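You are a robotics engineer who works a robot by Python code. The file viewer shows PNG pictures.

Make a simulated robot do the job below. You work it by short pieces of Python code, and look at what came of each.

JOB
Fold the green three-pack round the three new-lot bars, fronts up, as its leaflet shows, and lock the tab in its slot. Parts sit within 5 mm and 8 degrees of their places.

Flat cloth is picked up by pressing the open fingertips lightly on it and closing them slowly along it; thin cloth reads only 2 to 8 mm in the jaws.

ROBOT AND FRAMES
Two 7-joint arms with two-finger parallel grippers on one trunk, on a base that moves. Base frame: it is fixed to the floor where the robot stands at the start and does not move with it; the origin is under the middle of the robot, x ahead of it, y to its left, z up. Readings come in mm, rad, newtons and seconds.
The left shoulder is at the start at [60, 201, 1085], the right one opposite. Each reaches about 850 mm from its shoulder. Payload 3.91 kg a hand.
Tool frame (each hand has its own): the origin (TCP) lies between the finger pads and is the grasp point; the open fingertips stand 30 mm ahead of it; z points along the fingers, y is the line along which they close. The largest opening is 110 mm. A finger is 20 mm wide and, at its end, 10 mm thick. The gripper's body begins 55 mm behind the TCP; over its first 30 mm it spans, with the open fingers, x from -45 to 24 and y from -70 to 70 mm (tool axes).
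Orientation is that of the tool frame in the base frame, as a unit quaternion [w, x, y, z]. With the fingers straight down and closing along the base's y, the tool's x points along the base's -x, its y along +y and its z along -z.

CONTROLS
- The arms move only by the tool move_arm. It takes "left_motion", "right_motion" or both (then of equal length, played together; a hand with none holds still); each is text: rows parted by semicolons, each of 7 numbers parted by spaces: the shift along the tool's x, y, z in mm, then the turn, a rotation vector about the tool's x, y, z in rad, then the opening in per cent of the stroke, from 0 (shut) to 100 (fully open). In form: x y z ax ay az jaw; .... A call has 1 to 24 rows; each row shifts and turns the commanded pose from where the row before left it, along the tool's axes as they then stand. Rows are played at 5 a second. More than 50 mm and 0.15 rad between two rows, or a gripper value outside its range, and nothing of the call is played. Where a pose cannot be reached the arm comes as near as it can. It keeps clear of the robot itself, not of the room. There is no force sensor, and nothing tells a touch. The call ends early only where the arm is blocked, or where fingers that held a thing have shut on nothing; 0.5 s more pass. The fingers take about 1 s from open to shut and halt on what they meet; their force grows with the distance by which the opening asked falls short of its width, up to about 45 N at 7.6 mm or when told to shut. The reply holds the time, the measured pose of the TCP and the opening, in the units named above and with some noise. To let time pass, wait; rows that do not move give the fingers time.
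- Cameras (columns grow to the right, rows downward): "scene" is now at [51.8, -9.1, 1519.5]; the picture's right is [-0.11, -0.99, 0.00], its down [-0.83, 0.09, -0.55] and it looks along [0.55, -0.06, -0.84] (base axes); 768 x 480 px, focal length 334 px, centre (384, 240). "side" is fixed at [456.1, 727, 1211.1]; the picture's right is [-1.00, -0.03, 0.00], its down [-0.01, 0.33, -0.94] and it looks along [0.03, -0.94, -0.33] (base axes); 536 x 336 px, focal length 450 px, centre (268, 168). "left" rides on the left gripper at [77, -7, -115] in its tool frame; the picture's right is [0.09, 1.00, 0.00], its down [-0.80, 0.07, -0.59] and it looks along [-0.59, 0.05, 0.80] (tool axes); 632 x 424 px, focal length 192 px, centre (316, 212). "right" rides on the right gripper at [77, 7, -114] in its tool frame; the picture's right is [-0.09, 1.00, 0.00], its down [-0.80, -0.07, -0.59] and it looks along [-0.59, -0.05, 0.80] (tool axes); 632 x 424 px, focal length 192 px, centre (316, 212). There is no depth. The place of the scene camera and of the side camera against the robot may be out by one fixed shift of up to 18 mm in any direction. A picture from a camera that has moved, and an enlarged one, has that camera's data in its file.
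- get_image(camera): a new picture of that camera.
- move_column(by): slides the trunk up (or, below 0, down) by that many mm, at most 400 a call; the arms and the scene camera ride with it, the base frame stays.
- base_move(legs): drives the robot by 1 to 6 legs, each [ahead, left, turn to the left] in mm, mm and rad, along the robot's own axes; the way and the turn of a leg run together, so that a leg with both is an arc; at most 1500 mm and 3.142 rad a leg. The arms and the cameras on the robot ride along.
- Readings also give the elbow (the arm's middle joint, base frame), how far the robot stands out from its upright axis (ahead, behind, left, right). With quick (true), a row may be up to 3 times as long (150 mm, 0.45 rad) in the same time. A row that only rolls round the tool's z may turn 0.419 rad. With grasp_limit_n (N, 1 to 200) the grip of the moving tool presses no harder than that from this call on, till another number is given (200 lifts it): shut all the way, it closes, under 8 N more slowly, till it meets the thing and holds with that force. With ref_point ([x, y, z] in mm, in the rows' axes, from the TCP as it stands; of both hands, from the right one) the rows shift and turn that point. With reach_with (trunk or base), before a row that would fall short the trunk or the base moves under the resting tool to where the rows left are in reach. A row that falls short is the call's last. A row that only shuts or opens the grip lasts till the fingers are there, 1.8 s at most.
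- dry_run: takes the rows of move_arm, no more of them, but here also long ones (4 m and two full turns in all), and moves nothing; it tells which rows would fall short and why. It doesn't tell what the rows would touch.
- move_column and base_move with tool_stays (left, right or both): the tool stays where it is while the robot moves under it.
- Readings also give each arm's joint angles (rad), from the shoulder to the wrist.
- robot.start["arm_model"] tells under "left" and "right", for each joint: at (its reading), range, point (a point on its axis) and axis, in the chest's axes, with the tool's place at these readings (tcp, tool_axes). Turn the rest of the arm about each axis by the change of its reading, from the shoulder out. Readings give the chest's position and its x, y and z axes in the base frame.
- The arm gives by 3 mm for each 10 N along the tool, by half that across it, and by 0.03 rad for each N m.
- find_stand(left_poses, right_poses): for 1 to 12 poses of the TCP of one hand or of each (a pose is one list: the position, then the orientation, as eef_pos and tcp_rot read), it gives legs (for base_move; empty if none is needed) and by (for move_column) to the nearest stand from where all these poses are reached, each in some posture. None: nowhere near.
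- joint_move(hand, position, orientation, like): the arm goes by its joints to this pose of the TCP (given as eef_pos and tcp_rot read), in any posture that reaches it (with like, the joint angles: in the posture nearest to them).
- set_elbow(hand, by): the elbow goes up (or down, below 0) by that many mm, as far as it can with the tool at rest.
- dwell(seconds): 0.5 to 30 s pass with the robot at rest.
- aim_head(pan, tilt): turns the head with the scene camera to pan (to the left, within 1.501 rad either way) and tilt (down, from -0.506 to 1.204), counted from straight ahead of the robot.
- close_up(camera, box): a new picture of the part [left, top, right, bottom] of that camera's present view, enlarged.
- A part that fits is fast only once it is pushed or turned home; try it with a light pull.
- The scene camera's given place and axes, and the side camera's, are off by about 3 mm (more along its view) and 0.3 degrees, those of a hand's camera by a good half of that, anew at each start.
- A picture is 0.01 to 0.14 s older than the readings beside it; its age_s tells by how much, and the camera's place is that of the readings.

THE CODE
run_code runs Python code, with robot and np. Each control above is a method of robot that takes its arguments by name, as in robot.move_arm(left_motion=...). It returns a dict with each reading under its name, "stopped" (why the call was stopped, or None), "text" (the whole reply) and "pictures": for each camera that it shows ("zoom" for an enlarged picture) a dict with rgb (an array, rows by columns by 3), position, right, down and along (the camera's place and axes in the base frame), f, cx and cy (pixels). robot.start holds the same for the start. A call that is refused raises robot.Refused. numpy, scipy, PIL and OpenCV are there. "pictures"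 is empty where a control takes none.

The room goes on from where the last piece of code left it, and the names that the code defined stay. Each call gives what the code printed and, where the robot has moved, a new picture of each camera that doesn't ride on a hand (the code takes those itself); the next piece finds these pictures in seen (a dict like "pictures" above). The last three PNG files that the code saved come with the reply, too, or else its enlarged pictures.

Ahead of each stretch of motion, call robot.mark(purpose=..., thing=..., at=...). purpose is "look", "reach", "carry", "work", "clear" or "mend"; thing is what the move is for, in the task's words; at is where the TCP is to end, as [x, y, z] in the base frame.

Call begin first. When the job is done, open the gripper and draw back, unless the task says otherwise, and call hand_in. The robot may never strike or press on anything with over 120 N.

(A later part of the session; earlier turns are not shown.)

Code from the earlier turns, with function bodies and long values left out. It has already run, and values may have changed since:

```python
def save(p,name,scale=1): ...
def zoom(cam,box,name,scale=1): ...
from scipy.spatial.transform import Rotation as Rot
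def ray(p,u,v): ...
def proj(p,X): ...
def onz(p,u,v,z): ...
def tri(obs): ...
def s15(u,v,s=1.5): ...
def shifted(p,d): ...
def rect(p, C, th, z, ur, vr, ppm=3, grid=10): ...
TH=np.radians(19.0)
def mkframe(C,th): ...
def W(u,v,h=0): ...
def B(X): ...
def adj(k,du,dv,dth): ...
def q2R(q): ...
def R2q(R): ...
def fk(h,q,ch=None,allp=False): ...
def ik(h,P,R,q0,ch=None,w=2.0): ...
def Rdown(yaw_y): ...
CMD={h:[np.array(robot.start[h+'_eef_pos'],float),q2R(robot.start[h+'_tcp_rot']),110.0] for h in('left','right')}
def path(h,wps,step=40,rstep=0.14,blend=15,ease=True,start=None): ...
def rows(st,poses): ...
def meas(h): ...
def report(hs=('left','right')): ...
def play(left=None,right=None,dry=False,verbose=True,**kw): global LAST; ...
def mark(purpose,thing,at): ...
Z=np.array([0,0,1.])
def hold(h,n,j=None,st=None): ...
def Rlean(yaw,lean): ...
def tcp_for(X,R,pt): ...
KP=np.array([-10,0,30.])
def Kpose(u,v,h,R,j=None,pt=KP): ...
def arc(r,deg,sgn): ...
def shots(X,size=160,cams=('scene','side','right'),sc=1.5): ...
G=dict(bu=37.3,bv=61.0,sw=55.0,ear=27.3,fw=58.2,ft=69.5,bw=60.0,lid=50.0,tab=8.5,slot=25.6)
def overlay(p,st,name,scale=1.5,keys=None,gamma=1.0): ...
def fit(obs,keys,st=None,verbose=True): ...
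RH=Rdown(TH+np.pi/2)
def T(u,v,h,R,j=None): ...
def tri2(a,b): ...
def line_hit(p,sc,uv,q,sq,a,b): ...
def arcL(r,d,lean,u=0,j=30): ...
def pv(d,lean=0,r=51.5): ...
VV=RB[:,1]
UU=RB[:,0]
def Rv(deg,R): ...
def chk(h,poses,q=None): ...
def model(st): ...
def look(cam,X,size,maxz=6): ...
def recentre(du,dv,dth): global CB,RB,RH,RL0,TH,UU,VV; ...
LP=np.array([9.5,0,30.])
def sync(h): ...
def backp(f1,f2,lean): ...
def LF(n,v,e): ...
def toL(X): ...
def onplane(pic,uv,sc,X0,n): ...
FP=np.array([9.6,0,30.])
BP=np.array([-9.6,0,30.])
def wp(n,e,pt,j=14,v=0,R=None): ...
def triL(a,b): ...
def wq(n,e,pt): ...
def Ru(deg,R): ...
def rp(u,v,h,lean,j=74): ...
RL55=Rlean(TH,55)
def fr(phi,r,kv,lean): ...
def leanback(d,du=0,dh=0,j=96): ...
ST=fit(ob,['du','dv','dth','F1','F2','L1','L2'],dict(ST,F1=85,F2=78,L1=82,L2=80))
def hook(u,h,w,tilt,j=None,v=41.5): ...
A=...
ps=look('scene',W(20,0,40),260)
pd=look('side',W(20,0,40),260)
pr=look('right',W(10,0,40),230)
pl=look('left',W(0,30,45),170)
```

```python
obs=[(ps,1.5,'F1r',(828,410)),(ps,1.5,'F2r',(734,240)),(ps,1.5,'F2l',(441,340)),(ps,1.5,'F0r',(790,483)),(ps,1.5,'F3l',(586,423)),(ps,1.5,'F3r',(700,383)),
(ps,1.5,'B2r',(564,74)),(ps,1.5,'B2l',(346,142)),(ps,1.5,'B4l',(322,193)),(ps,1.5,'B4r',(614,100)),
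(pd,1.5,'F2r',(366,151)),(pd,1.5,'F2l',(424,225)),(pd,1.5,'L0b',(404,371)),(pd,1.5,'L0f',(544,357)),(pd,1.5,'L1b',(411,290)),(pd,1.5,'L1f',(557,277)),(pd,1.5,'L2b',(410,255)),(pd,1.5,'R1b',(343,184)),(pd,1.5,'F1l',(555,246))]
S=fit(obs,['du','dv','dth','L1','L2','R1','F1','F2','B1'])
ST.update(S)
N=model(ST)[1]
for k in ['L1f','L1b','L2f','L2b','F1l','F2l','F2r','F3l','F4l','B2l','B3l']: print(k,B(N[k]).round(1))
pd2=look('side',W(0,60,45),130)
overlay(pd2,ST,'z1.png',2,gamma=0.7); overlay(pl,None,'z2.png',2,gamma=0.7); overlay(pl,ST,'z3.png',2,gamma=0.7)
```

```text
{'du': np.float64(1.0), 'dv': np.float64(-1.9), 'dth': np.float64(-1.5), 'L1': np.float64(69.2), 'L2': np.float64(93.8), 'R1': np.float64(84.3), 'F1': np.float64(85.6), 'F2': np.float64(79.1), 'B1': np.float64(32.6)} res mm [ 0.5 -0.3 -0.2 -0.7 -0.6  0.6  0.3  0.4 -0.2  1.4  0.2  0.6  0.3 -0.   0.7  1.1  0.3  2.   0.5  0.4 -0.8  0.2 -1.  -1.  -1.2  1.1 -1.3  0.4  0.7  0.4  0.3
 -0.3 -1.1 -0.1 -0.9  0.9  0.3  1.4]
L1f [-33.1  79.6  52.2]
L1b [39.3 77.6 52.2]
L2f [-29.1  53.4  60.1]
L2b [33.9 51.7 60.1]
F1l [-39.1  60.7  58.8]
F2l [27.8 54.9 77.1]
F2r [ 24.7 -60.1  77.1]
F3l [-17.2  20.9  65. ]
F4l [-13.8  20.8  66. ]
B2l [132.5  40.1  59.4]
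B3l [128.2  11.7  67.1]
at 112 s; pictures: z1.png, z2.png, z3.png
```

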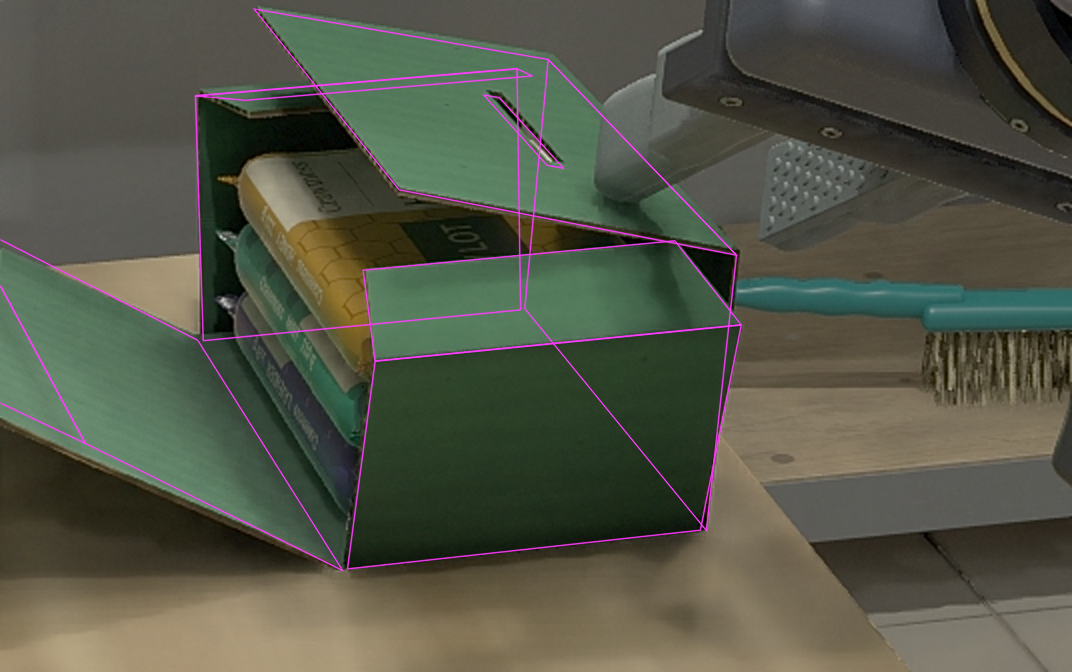

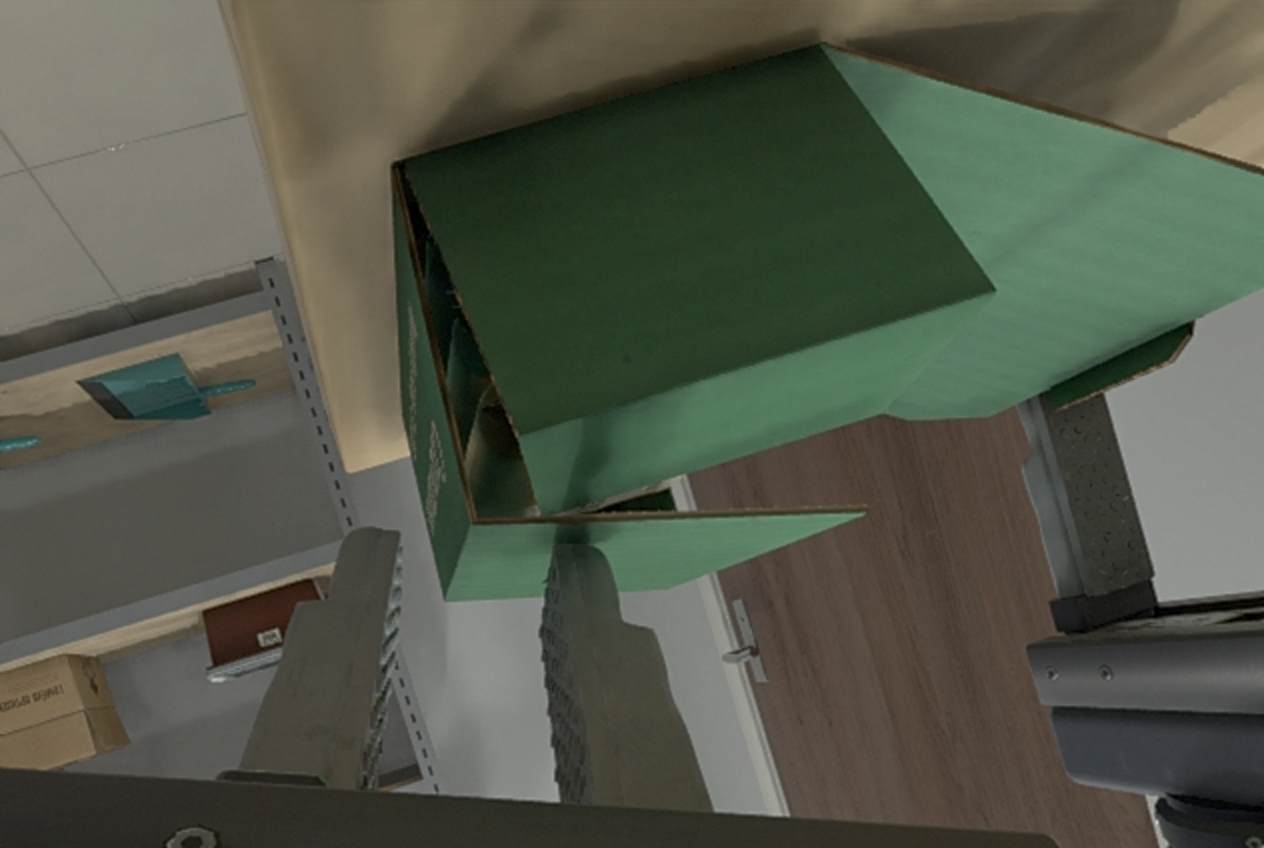

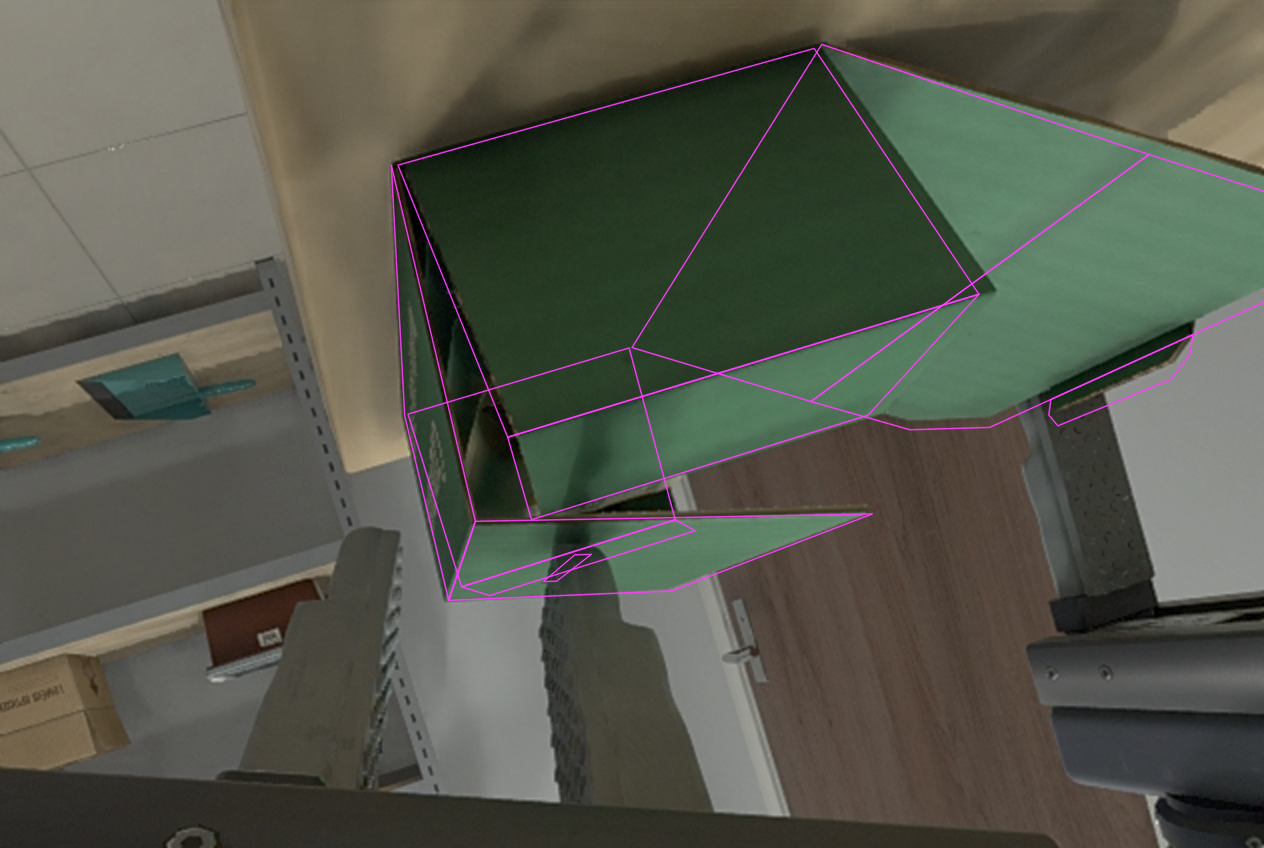

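```python
def Rz_(deg,R): return Rot.from_rotvec(np.radians(deg)*Z).as_matrix()@R
RW=Rz_(10,Rv(-20,RH))
def wp(u,v,h,R=RW,j=74): return (tcp_for(W(u,v,h),R,[9.6,j/2,20]),R,j)
def boxpts(x0,x1,y0,y1,z0,z1,n=6):
    g=np.stack(np.meshgrid(np.linspace(x0,x1,n),np.linspace(y0,y1,2*n),np.linspace(z0,z1,n)),-1).reshape(-1,3); return g
def handpts(P,R,j):
    a=[boxpts(-45,24,-70,70,-85,-55),boxpts(-40,40,-62,62,-150,-85),boxpts(55,100,-28,28,-140,-95),boxpts(-11,11,j/2,j/2+16,-55,30,4),boxpts(-11,11,-j/2-16,-j/2,-55,30,4),boxpts(-45,45,-45,45,-260,-150)]
    return P+np.vstack(a)@R.T
from scipy.spatial import cKDTree
def clear(pl_,pr_): return cKDTree(handpts(*pl_)).query(handpts(*pr_))[0].min()
pA=path('right',[T(153,2,84,RH,74),wp(85,78,97,Rz_(6,Rv(-10,RH))),wp(40,90,72),wp(29,88,52),wp(28,80,50)],step=38,blend=10)
pB=path('right',[wp(28,60,52)],step=7,start=pA[-1])
for p in pA+pB:
    P,R,j=p
    print(B(P+R@np.array([9.6,j/2,30])).round(0),B(P+R@np.array([-9.6,j/2,30])).round(0),B(P+R@np.array([9.6,-j/2,30])).round(0),B(P+R@np.array([-9.6,-j/2-10,30])).round(0),round(clear(CMD['left'],p)))
play(right=pA+pB,dry=True)
```

```text
[143.  37.  62.] [162.  37.  62.] [143. -37.  62.] [162. -47.  62.] 81
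[133.  46.  84.] [152.  46.  83.] [134. -28.  84.] [153. -38.  83.] 82
[103.  65.  86.] [122.  67.  84.] [108.  -8.  86.] [128. -17.  84.] 70
[72. 80. 81.] [91. 83. 77.] [81.  7. 81.] [101.  -1.  77.] 59
[42. 88. 65.] [60. 91. 58.] [54. 15. 65.] [74.  8. 58.] 43
[28. 86. 47.] [46. 89. 40.] [41. 13. 47.] [61.  6. 40.] 26
[25. 79. 41.] [42. 83. 34.] [37.  7. 41.] [57. -0. 34.] 22
[25. 76. 41.] [42. 79. 34.] [37.  3. 41.] [57. -3. 34.] 24
[25. 71. 41.] [42. 74. 35.] [37. -2. 41.] [57. -9. 35.] 25
[25. 65. 42.] [42. 68. 35.] [37. -8. 42.] [ 57. -14.  35.] 27
[25. 61. 42.] [42. 64. 36.] [ 37. -12.  42.] [ 57. -18.  36.] 29
[25. 59. 43.] [42. 63. 36.] [ 37. -13.  43.] [ 57. -20.  36.] 30
every row is in reach
at 112 s; pictures: scene, side
```

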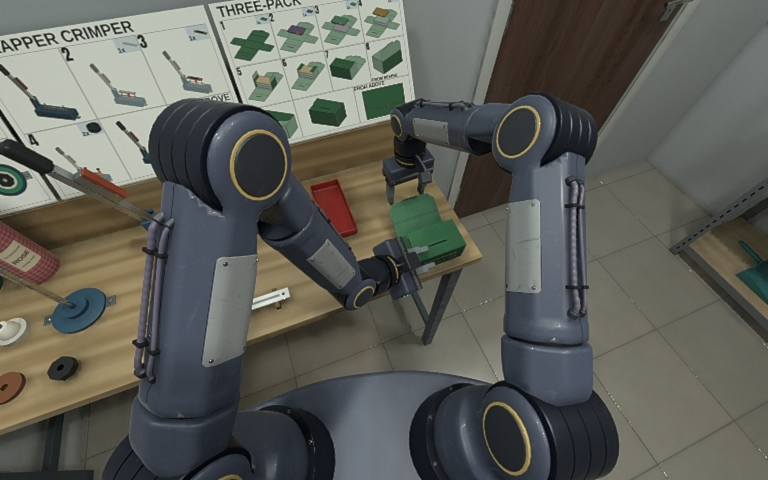

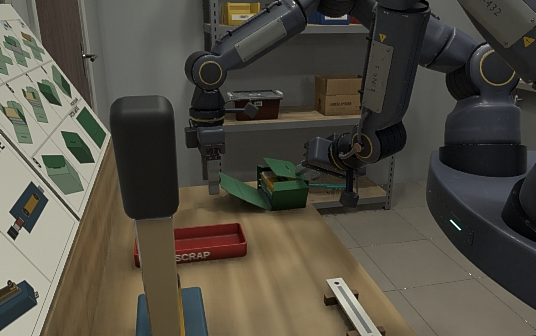

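```python
RW=Rz_(14,Rv(-20,RH))
def wp(u,v,h,R=RW,j=74): return (tcp_for(W(u,v,h),R,[9.6,j/2,20]),R,j)
pA=path('right',[T(153,2,86,RH,74),wp(85,78,99,Rz_(8,Rv(-10,RH))),wp(42,91,74),wp(30,88,53),wp(29,81,50)],step=36,blend=10)
pB=path('right',[wp(28,60,52)],step=7,start=pA[-1])
mark('mend','left side wall of the three-pack',pB[-1][0])
play(right=pA+pB)
pd2=look('side',W(0,60,55),170); pl=look('left',W(0,30,45),170); pr=look('right',W(10,20,50),200)
overlay(pd2,None,'z1.png',2,gamma=0.7); overlay(pl,None,'z2.png',2,gamma=0.7); overlay(pr,None,'z3.png',2,gamma=0.7)
```

```text
right tcp(uvh) [52.1 26.2 66.1] tip [42.2 23.7 37.9] err [-0.2 -1.7 -1.4] rot err [-0.003  0.    -0.001] open 74.0 q [-0.13  1.01  0.11  1.34 -0.55  1.29 -0.  ]
at 114 s; pictures: scene, side, z1.png, z2.png, z3.png
```

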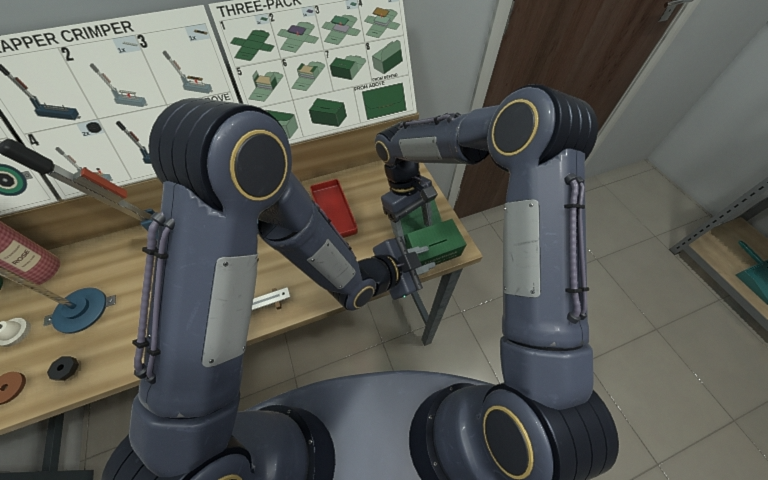

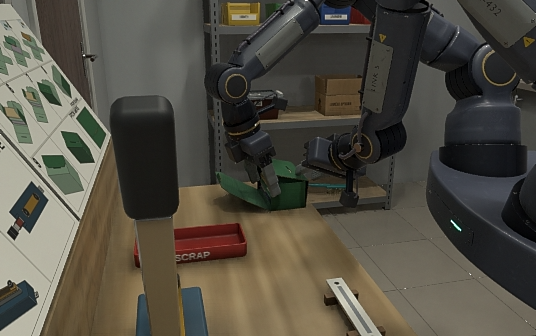

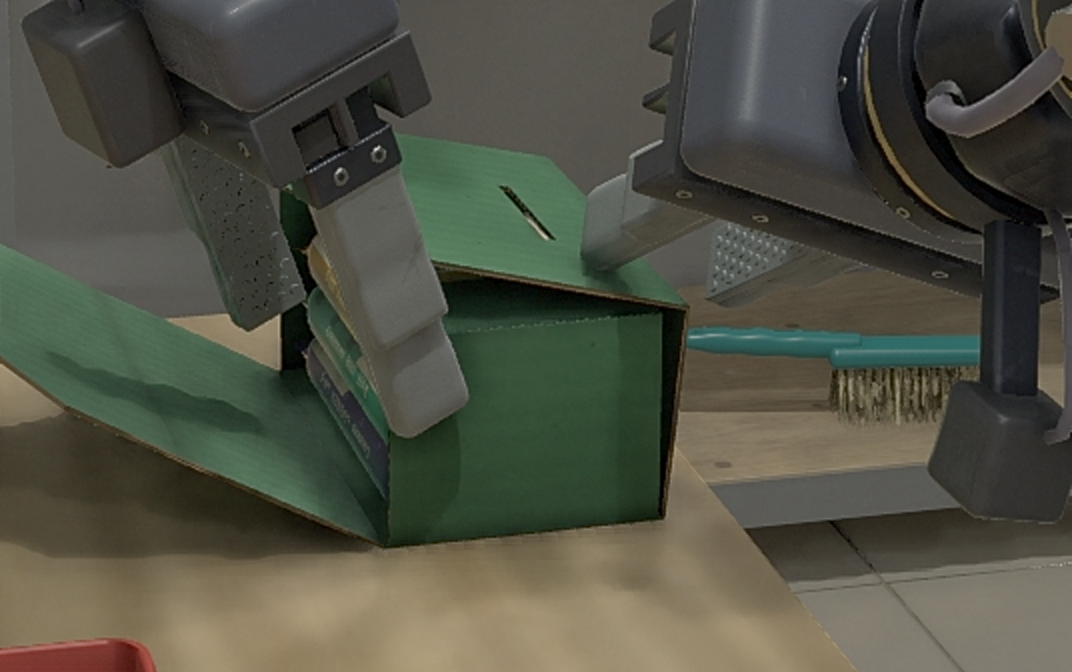

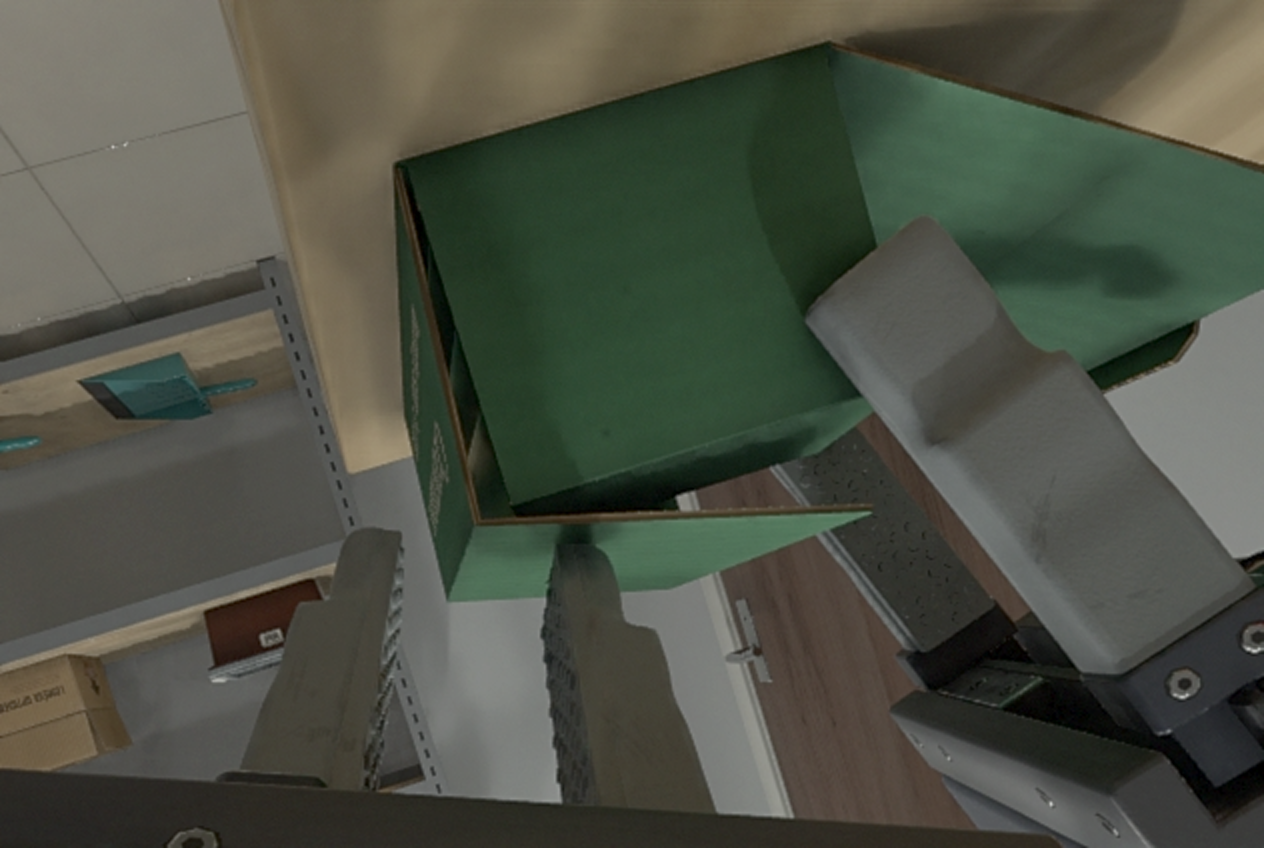

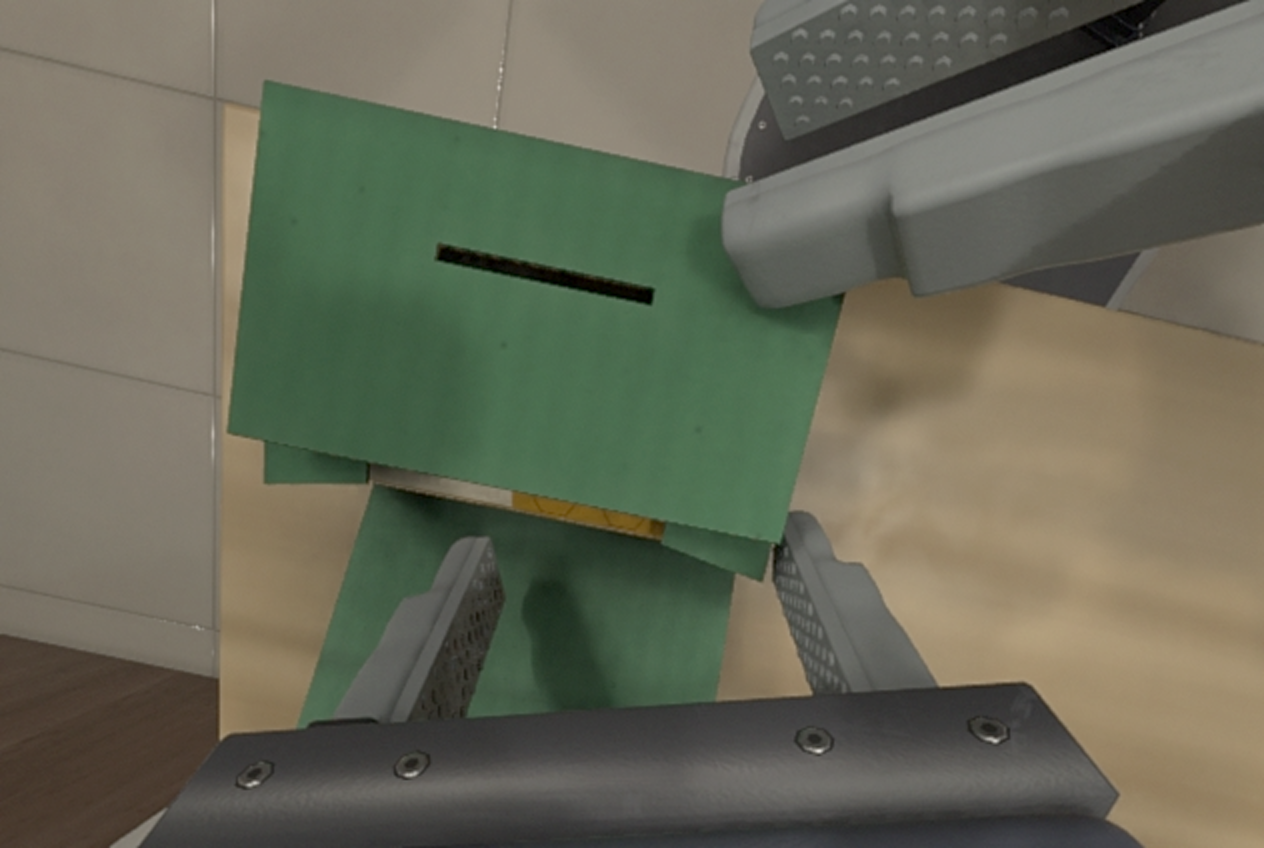

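```python
ps=look('scene',W(0,0,50),200)
obs=[(pr,2,'F1r',(265,80)),(pr,2,'F2r',(228,432)),(pr,2,'F2l',(782,545)),(pr,2,'F3r',(439,243)),(pr,2,'F4r',(435,261)),(pr,2,'F3l',(655,288)),(pr,2,'F4l',(652,305)),
(pr,2,'R1b',(264,483)),(pr,2,'R2b',(367,484)),(pr,2,'L1b',(762,581)),(pr,2,'L2b',(662,543)),
(pl,2,'F1l',(477,521)),(pl,2,'F1r',(450,602)),(pl,2,'F2l',(871,510)),(pl,2,'F0l',(398,164)),(pl,2,'L1f',(512,506)),(pl,2,'B0l',(832,45)),
(pd2,2,'F1l',(687,306)),(pd2,2,'F0l',(665,518)),(pd2,2,'B0l',(385,545)),(pd2,2,'L1f',(661,313)),(pd2,2,'F1r',(547,157))]
S=fit(obs,['du','dv','dth','L1','L2','R1','R2','F1','F2'])
S1=fit([o for o in obs if o[0] is pl],['du','dv','dth','L1','F1','F2'],S)
S2=fit([o for o in obs if o[0] is pr],['du','dv','dth','L1','L2','R1','R2'],S)
ST.update(S)
overlay(ps,ST,'z1.png',1.5,gamma=0.7); overlay(pl,ST,'z2.png',2,gamma=0.7); overlay(pr,ST,'z3.png',2,gamma=0.7)
P,R,j=meas('left')
for nm,pt in dict(rear_pad_low=[9.5,j/2,30],rear_back_low=[9.5,j/2+8,30],rear_back_up=[-9.5,j/2+8,30],rear_back_step=[-10,j/2+15,8],front_pad_low=[9.5,-j/2,30],front_pad_up=[-9.5,-j/2,30],front_pad_low2=[9.5,-j/2,10]).items(): print(nm,B(P+R@np.array(pt)).round(1))
```

```text
{'du': np.float64(2.0), 'dv': np.float64(-1.5), 'dth': np.float64(-1.4), 'L1': np.float64(92.9), 'L2': np.float64(64.9), 'R1': np.float64(89.0), 'R2': np.float64(79.8), 'F1': np.float64(85.5), 'F2': np.float64(80.6)} res mm [-2.  -1.5 -0.9  0.9  0.6 -0.2 -0.5 -0.9 -0.2 -0.8  0.7 -0.8  0.6 -0.6  0.  -0.1 -0.   0.1 -0.4 -0.8 -0.1  0.2  0.8 -0.2  0.9 -0.7  1.7 -1.4  0.  -0.4 -0.9
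 -1.7 -0.3 -0.9 -0.4  1.3 -0.6  0.6  0.3  1.5 -0.2  1.8 -1.4  1.5]
{'du': np.float64(2.5), 'dv': np.float64(-2.6), 'dth': np.float64(-1.5), 'L1': np.float64(96.4), 'F1': np.float64(84.1), 'F2': np.float64(81.4)} res mm [-0.2  0.2 -0.1 -0.4  0.2 -0.   0.7  0.1 -0.9 -1.2 -0.2 -0. ]
{'du': np.float64(2.4), 'dv': np.float64(-1.3), 'dth': np.float64(-1.7), 'L1': np.float64(92.2), 'L2': np.float64(70.9), 'R1': np.float64(88.8), 'R2': np.float64(80.1)} res mm [-1.3 -1.  -0.7  1.1  0.6  0.5 -0.1 -0.3  0.1 -0.2  1.  -0.1  0.9  0.2 -0.1  0.  -0.   0.4  0.2  0.  -0.3  0.5]
rear_pad_low [-23.3  42.2  62.9]
rear_back_low [-15.8  42.2  65.9]
rear_back_up [-21.7  31.4  80.4]
rear_back_step [-19.9  49.2  95. ]
front_pad_low [-48.6  42.3  52.8]
front_pad_up [-54.5  31.5  67.3]
front_pad_low2 [-52.8  58.8  63.3]
at 114 s; pictures: z1.png, z2.png, z3.png
```

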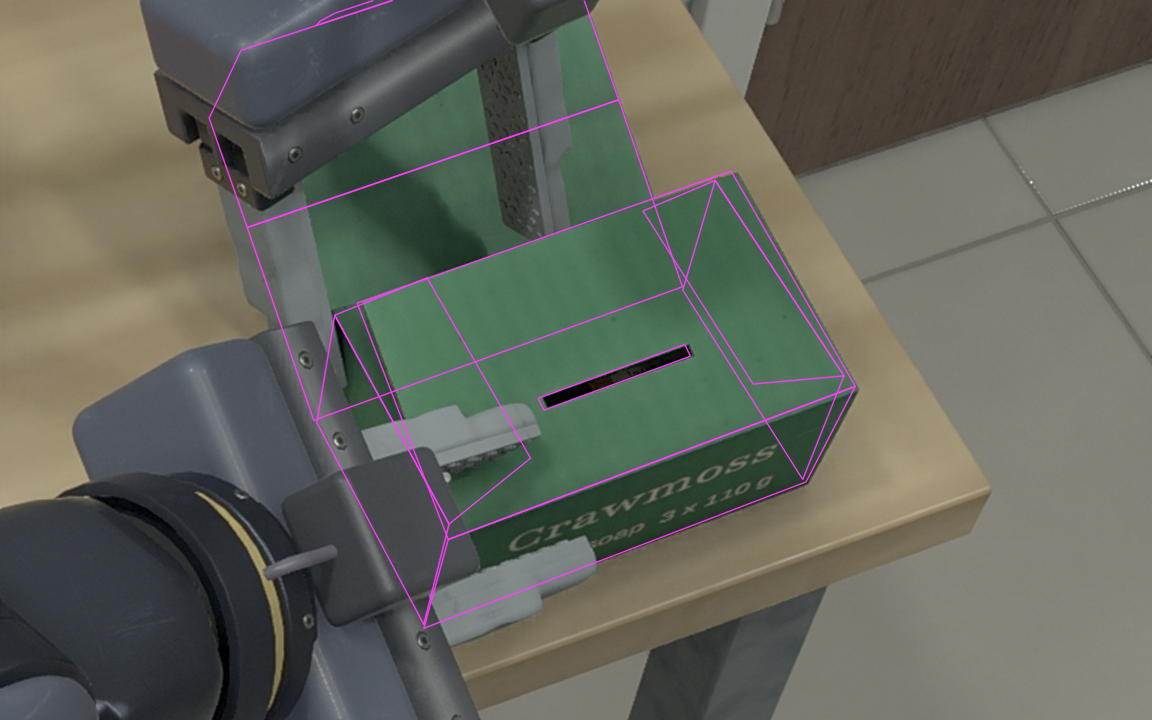

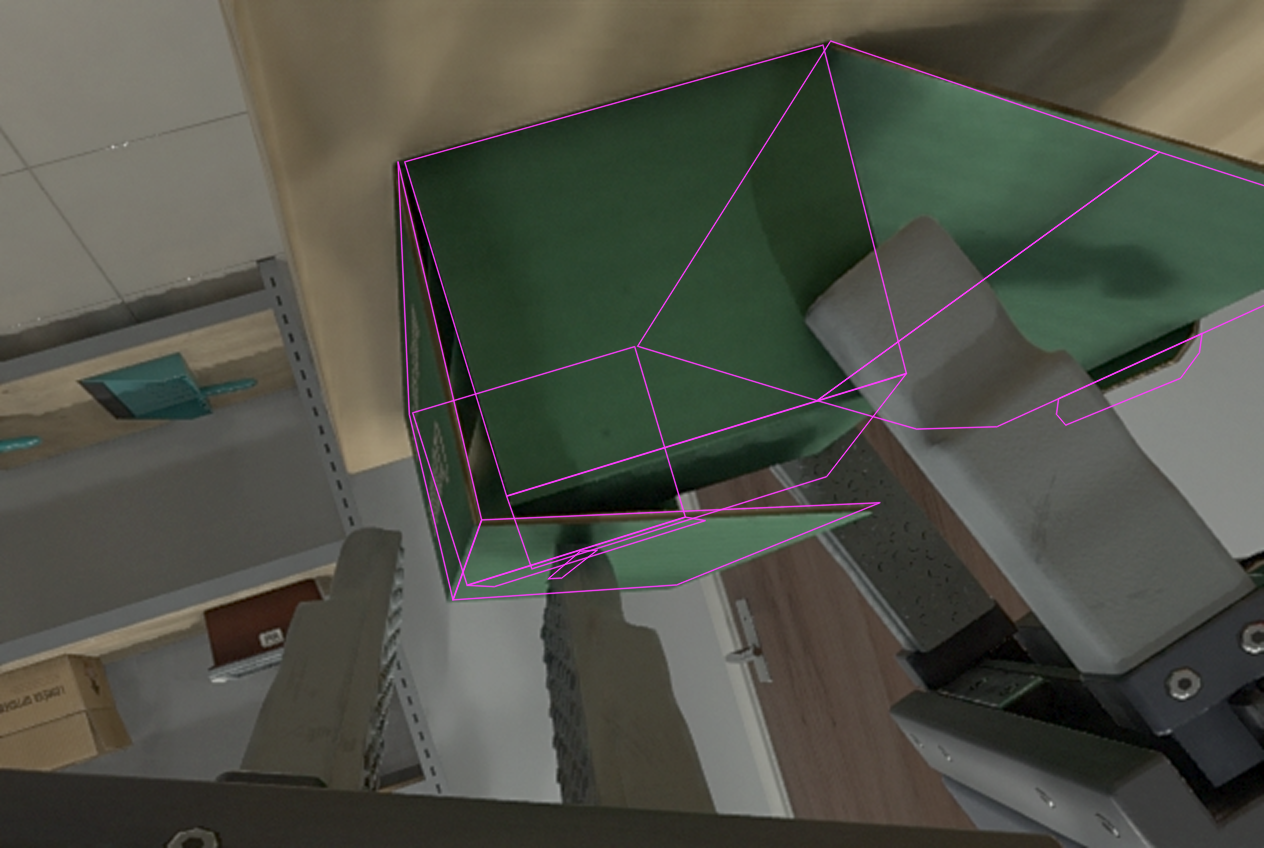

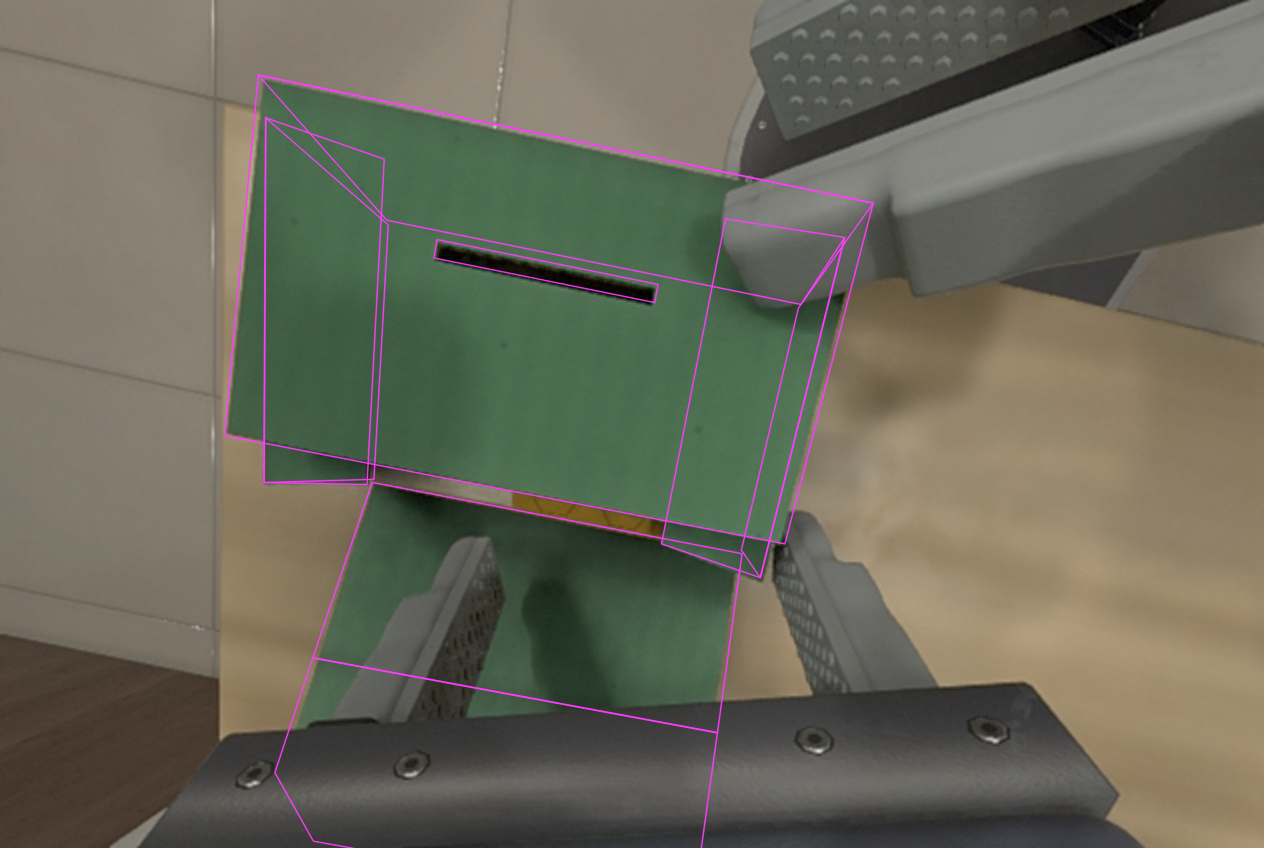

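```python
recentre(2.2,-1.8,-1.5); RL55=Rlean(TH,55)
P,R,j=CMD['left']; print('cmd rear pad',B(P+R@np.array([9.5,j/2,30])).round(1))
L=[hook(-27.6,60,26,22.4,j=22,v=42.6),hook(-27.4,59.8,24,23,j=18,v=42.6),hook(-27.2,59.5,21,23.6,j=13.7,v=42.6),hook(-27,59,17.5,24.3,j=13.7,v=42.6),hook(-26.8,58.2,14.8,25,j=13.7,v=42.6),hook(-26.6,57,13.7,25,v=42.6),hook(-26.6,55.5,13.7,25,v=42.6),hook(-26.6,54.3,13.7,25,v=42.6)]
mark('work','front wall and slot panel of the three-pack',L[-1][0])
play(left=L)
pd2=look('side',W(0,60,55),170); pl=look('left',W(0,30,45),170); pr=look('right',W(10,20,50),200)
overlay(pd2,None,'z1.png',2,gamma=0.7); overlay(pl,None,'z2.png',2,gamma=0.7); overlay(pr,None,'z3.png',2,gamma=0.7)
def lrep():
    P,R,j=meas('left')
    for nm,pt in dict(rear_pad_low=[9.5,j/2,30],rear_back_low=[9.5,j/2+8,30],front_pad_low=[9.5,-j/2,30]).items(): print(nm,B(P+R@np.array(pt)).round(1))
lrep()
```

```text
cmd rear pad [-27.8  42.6  60. ]
left tcp(uvh) [-42.8  62.8  78.9] tip [-35.5  38.   63.6] err [0.6 1.1 4.8] rot err [-0.012 -0.003 -0.002] open 14.4 q [-0.62  1.04 -0.1   2.12 -0.34 -0.8  -0.67]
rear_pad_low [-25.7  43.4  59.6]
rear_back_low [-18.5  43.5  63. ]
front_pad_low [-38.7  43.4  53.4]
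at 116 s; pictures: scene, side, z1.png, z2.png, z3.png
```

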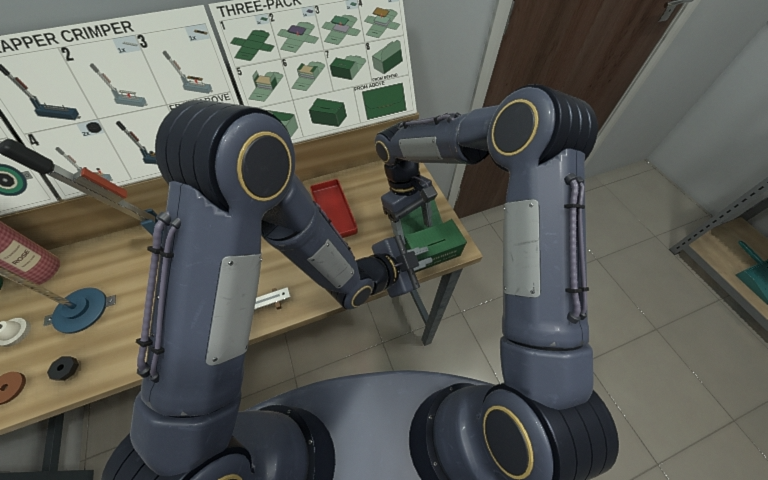

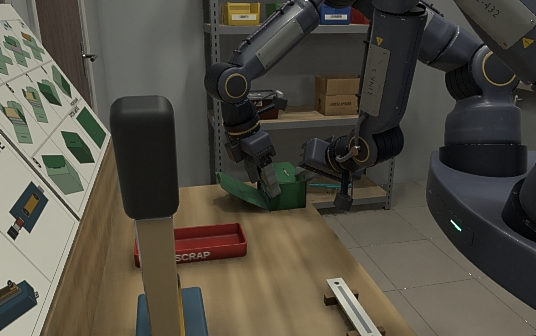

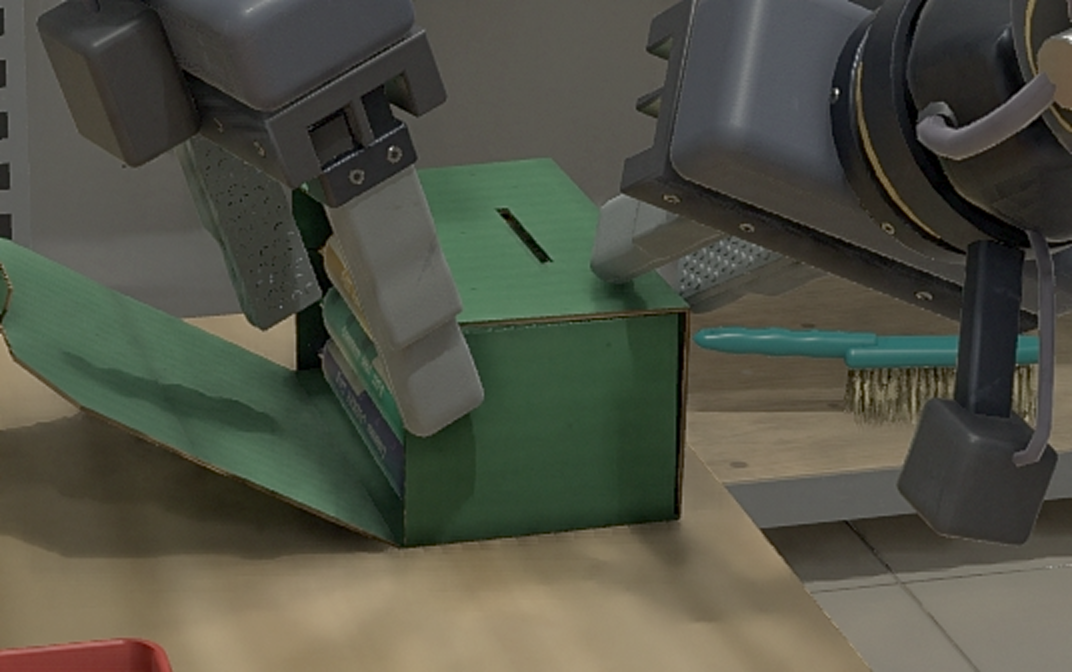

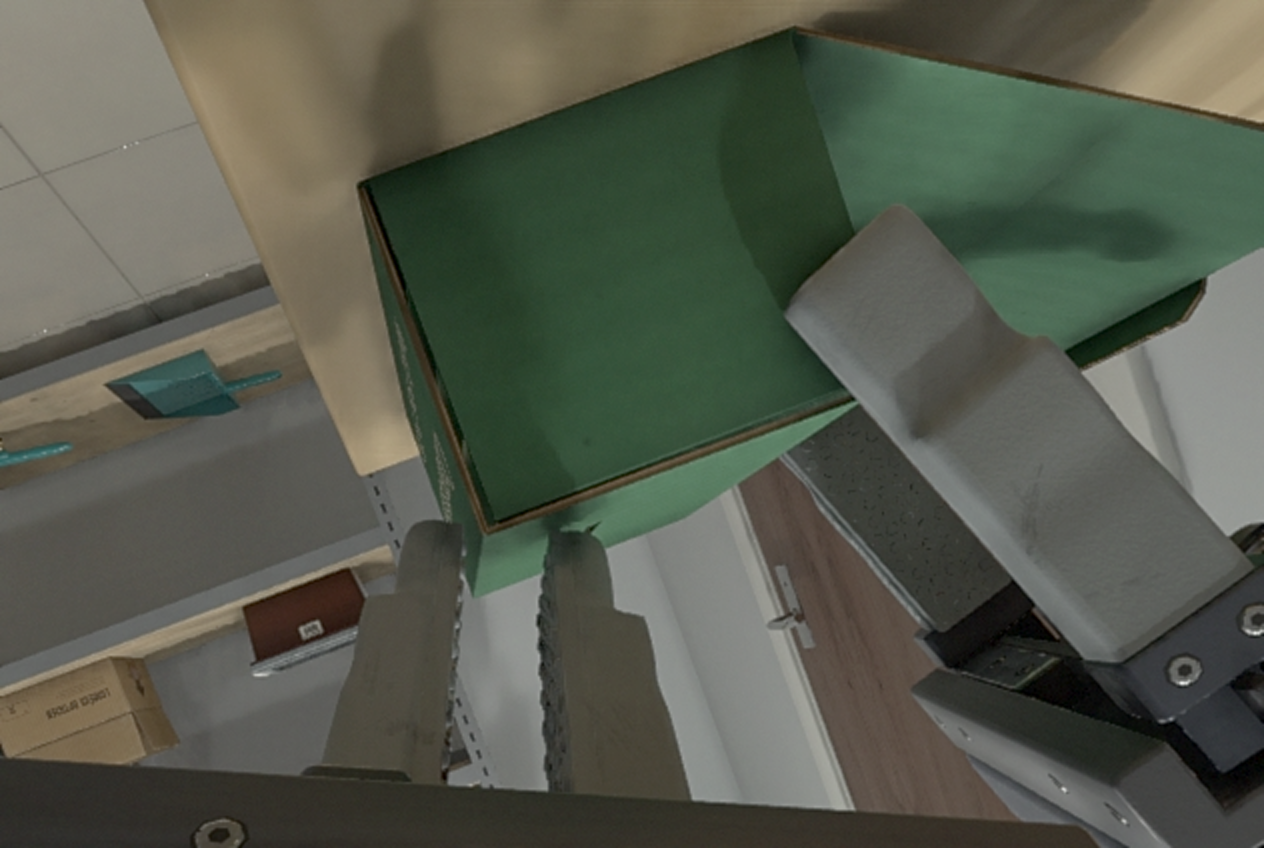

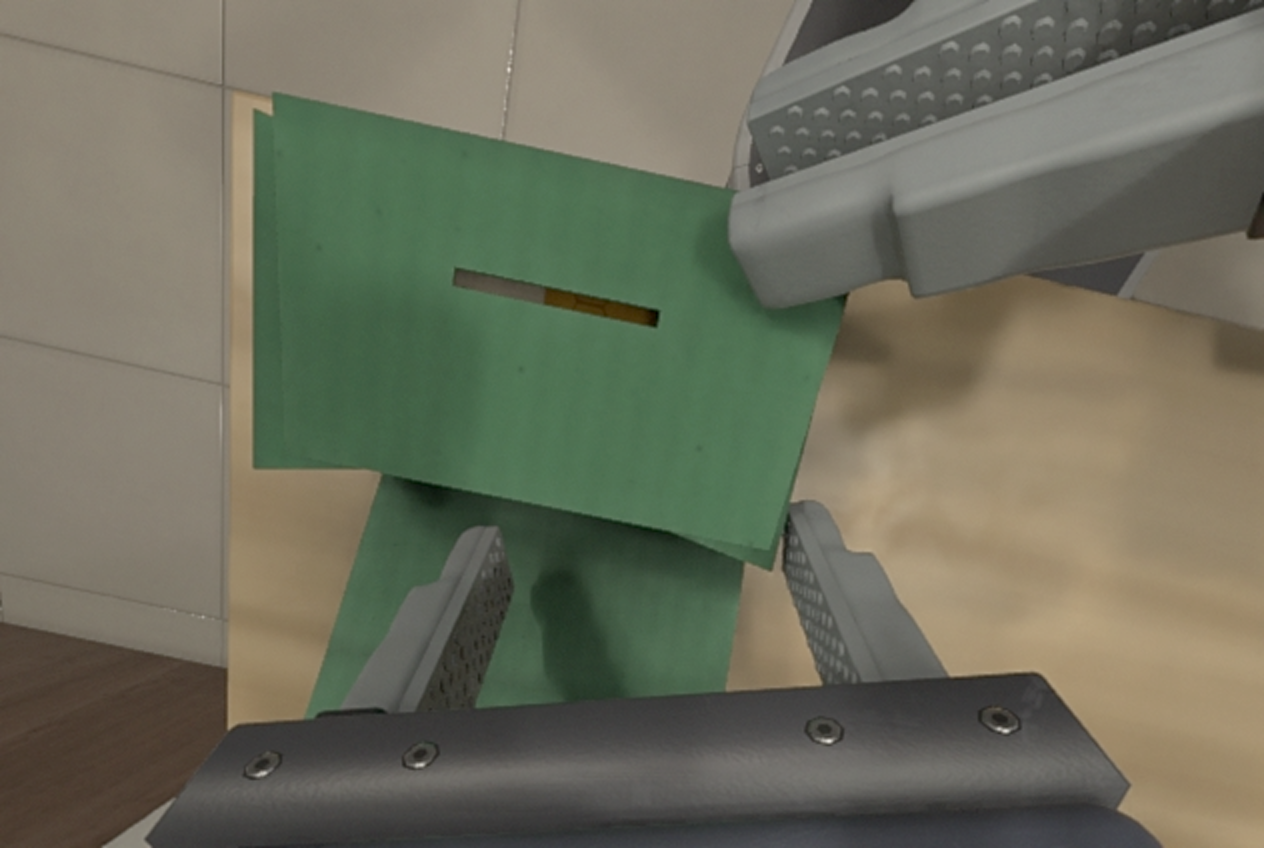

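```python
obs=[(pr,2,'F1r',(273,92)),(pr,2,'F2r',(285,455)),(pr,2,'F2l',(770,551)),(pr,2,'F3r',(455,267)),(pr,2,'F4r',(453,286)),(pr,2,'F3l',(660,309)),(pr,2,'F4l',(657,327)),
(pr,2,'R1b',(253,468)),(pr,2,'R1f',(254,110)),(pr,2,'L1b',(772,570)),
(pl,2,'F1l',(488,530)),(pl,2,'F1r',(474,597)),(pl,2,'F0l',(362,187)),(pl,2,'L1f',(497,519)),(pl,2,'B0l',(797,30)),(pl,2,'F2r',(681,519)),
(pd2,2,'F1l',(688,310)),(pd2,2,'F0l',(679,518)),(pd2,2,'B0l',(403,545)),(pd2,2,'F1r',(551,158))]
ST.update(L2=85,R2=92,F2=89,F1=89)
S=fit(obs,['du','dv','dth','L1','R1','F1','F2']); ST.update(S)
def chainB(B1,B2,d,off=0.0):
    a1=np.radians(B1);a=np.radians(B1+B2)
    return np.array([37.3+ST['du']+60*np.cos(a1)+d*np.cos(a)+off*np.sin(a),0.75+60*np.sin(a1)+d*np.sin(a)-off*np.cos(a)])
def fp(u,h,lean,v=-4,j=50): return Kpose(u,v,h,Rv(-lean,RH),j,pt=FP)
P,R,j=CMD['right']
w0=(P+VV*7+UU*8+Z*8,R,74)
pA=path('right',[w0,Kpose(88,18,90,Rz_(8,Rv(-18,RH)),70,pt=FP),fp(142,90,15,j=54),fp(140,62,15),fp(133,47,15)],step=34,blend=8)
wps=[]
for B1,B2 in[(33,0),(42,9),(50,17)]:
    e=chainB(B1,B2,50,0.75); wps.append(fp(e[0]-12*np.sin(np.radians(15)),e[1]-12*np.cos(np.radians(15)),15))
for B1,B2,ln in[(56,21,15),(64,26,14),(75,32,12),(85,39,10),(89,47,8),(89,57,5),(88.5,68,3)]:
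    e=chainB(B1,B2,38,0.75); wps.append(fp(e[0],e[1],ln))
pB=path('right',wps,step=13,blend=3,start=pA[-1])
for p in pA+pB:
    P,R,j=p; print(B(P+R@np.array([9.6,j/2,30])).round(0),B(P+R@np.array([-9.6,-j/2,30])).round(0),round(j),round(clear(CMD['left'],p)))
r=play(right=pA+pB,dry=True)
```

```text
{'du': np.float64(0.4), 'dv': np.float64(0.3), 'dth': np.float64(-0.1), 'L1': np.float64(92.2), 'R1': np.float64(84.3), 'F1': np.float64(89.1), 'F2': np.float64(91.0)} res mm [-1.7 -1.3 -0.5  0.1  0.7  0.1 -0.3 -0.8 -0.2 -0.8  0.8 -0.5  0.7 -0.4  0.3  0.4 -0.  -1.6 -0.2  0.2  0.   0.4  0.7 -0.4 -0.  -0.8 -0.8 -1.2 -0.2 -0.7  2.2
 -1.6 -0.7  0.5 -0.9  0.8 -1.1  1.6 -1.8  1.4]
[34. 66. 54.] [70. -0. 48.] 74 35
[60. 59. 73.] [92. -7. 67.] 72 66
[88. 50. 89.] [115. -16.  83.] 69 91
[120.  34.  90.] [141. -25.  85.] 60 115
[141.  23.  80.] [159. -30.  75.] 53 125
[137.  21.  57.] [156. -29.  52.] 50 113
[133.  21.  47.] [152. -29.  42.] 50 107
[127.  21.  50.] [145. -29.  45.] 50 103
[118.  21.  59.] [137. -29.  54.] 50 99
[110.  21.  68.] [129. -29.  63.] 50 98
[101.  21.  76.] [119. -29.  71.] 50 96
[90. 21. 82.] [109. -29.  77.] 50 94
[79. 21. 88.] [ 98. -29.  83.] 50 93
[68. 21. 91.] [ 87. -29.  87.] 50 85
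[57. 21. 94.] [ 75. -29.  89.] 50 74
[45. 21. 95.] [ 64. -29.  91.] 50 62
[33. 21. 94.] [ 52. -29.  90.] 50 49
[22. 21. 92.] [ 41. -29.  89.] 50 37
[12. 21. 87.] [ 31. -29.  84.] 50 24
[ 7. 21. 80.] [ 26. -29.  79.] 50 17
[ 5. 21. 77.] [ 24. -29.  76.] 50 16
every row is in reach
at 116 s; pictures: scene, side
```

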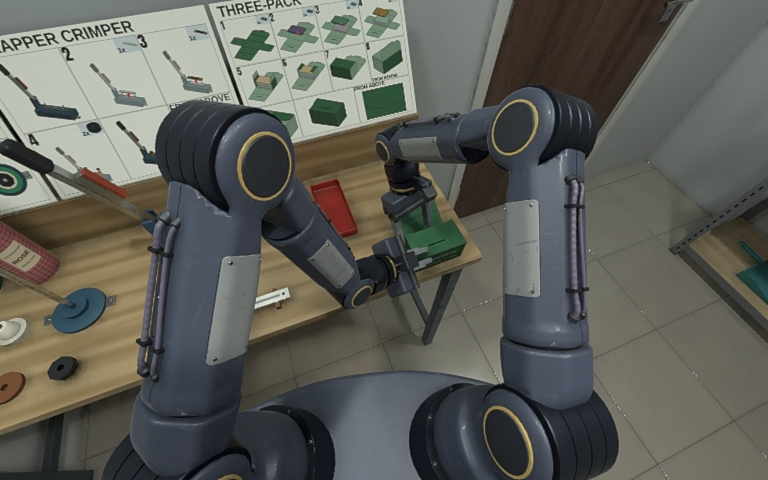

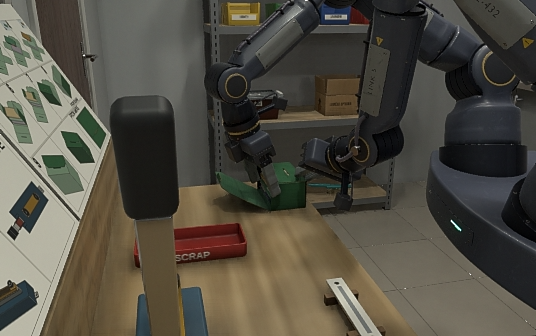

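```python
def fp(u,h,lean,v=-7,j=44): return Kpose(u,v,h,Rv(-lean,RH),j,pt=FP)
pA=path('right',[w0,Kpose(88,18,91,Rz_(8,Rv(-18,RH)),66,pt=FP),fp(143,92,15,j=46),fp(141,62,15),fp(133,47,15)],step=34,blend=8)
wps=[]
for B1,B2 in[(33,0),(42,9),(50,17)]:
    e=chainB(B1,B2,50,0.75); wps.append(fp(e[0]-12*np.sin(np.radians(15)),e[1]-12*np.cos(np.radians(15)),15))
for B1,B2,ln in[(56,21,15),(64,26,14),(75,32,12),(85,39,10)]:
    e=chainB(B1,B2,38,0.75); wps.append(fp(e[0],e[1],ln))
pB=path('right',wps,step=12,blend=3,start=pA[-1])
mark('reach','back wall of the three-pack',pA[-1][0]); play(right=pA)
mark('work','back wall of the three-pack',pB[-1][0]); play(right=pB)
def three(X=W(10,20,60),g=0.7,s=(190,190,200)):
    global pd2,pl,pr
    pd2=look('side',X+VV*30,s[0]); pl=look('left',X,s[1]); pr=look('right',X-VV*20,s[2])
    overlay(pd2,None,'z1.png',2,gamma=g); overlay(pl,None,'z2.png',2,gamma=g); overlay(pr,None,'z3.png',2,gamma=g)
three(); lrep()
```

```text
right tcp(uvh) [148.3  -9.4  72.2] tip [140.5  -9.5  43.2] err [-1.8 -2.4 -1.3] rot err [-0.002  0.002  0.001] open 45.5 q [-0.09  1.23  0.08  0.77 -0.45  1.48  0.01]
right tcp(uvh) [ 38.1  -7.3 119.8] tip [32.7 -7.5 90.3] err [ 1.1 -0.3 -0.5] rot err [-0.006  0.006 -0.   ] open 45.5 q [-0.05  0.78  0.11  1.48 -0.49  1.17  0.14]
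rear_pad_low [-26.2  43.7  59.5]
rear_back_low [-19.   43.7  62.9]
front_pad_low [-39.1  43.7  53.4]
at 121 s; pictures: scene, side, z1.png, z2.png, z3.png
```

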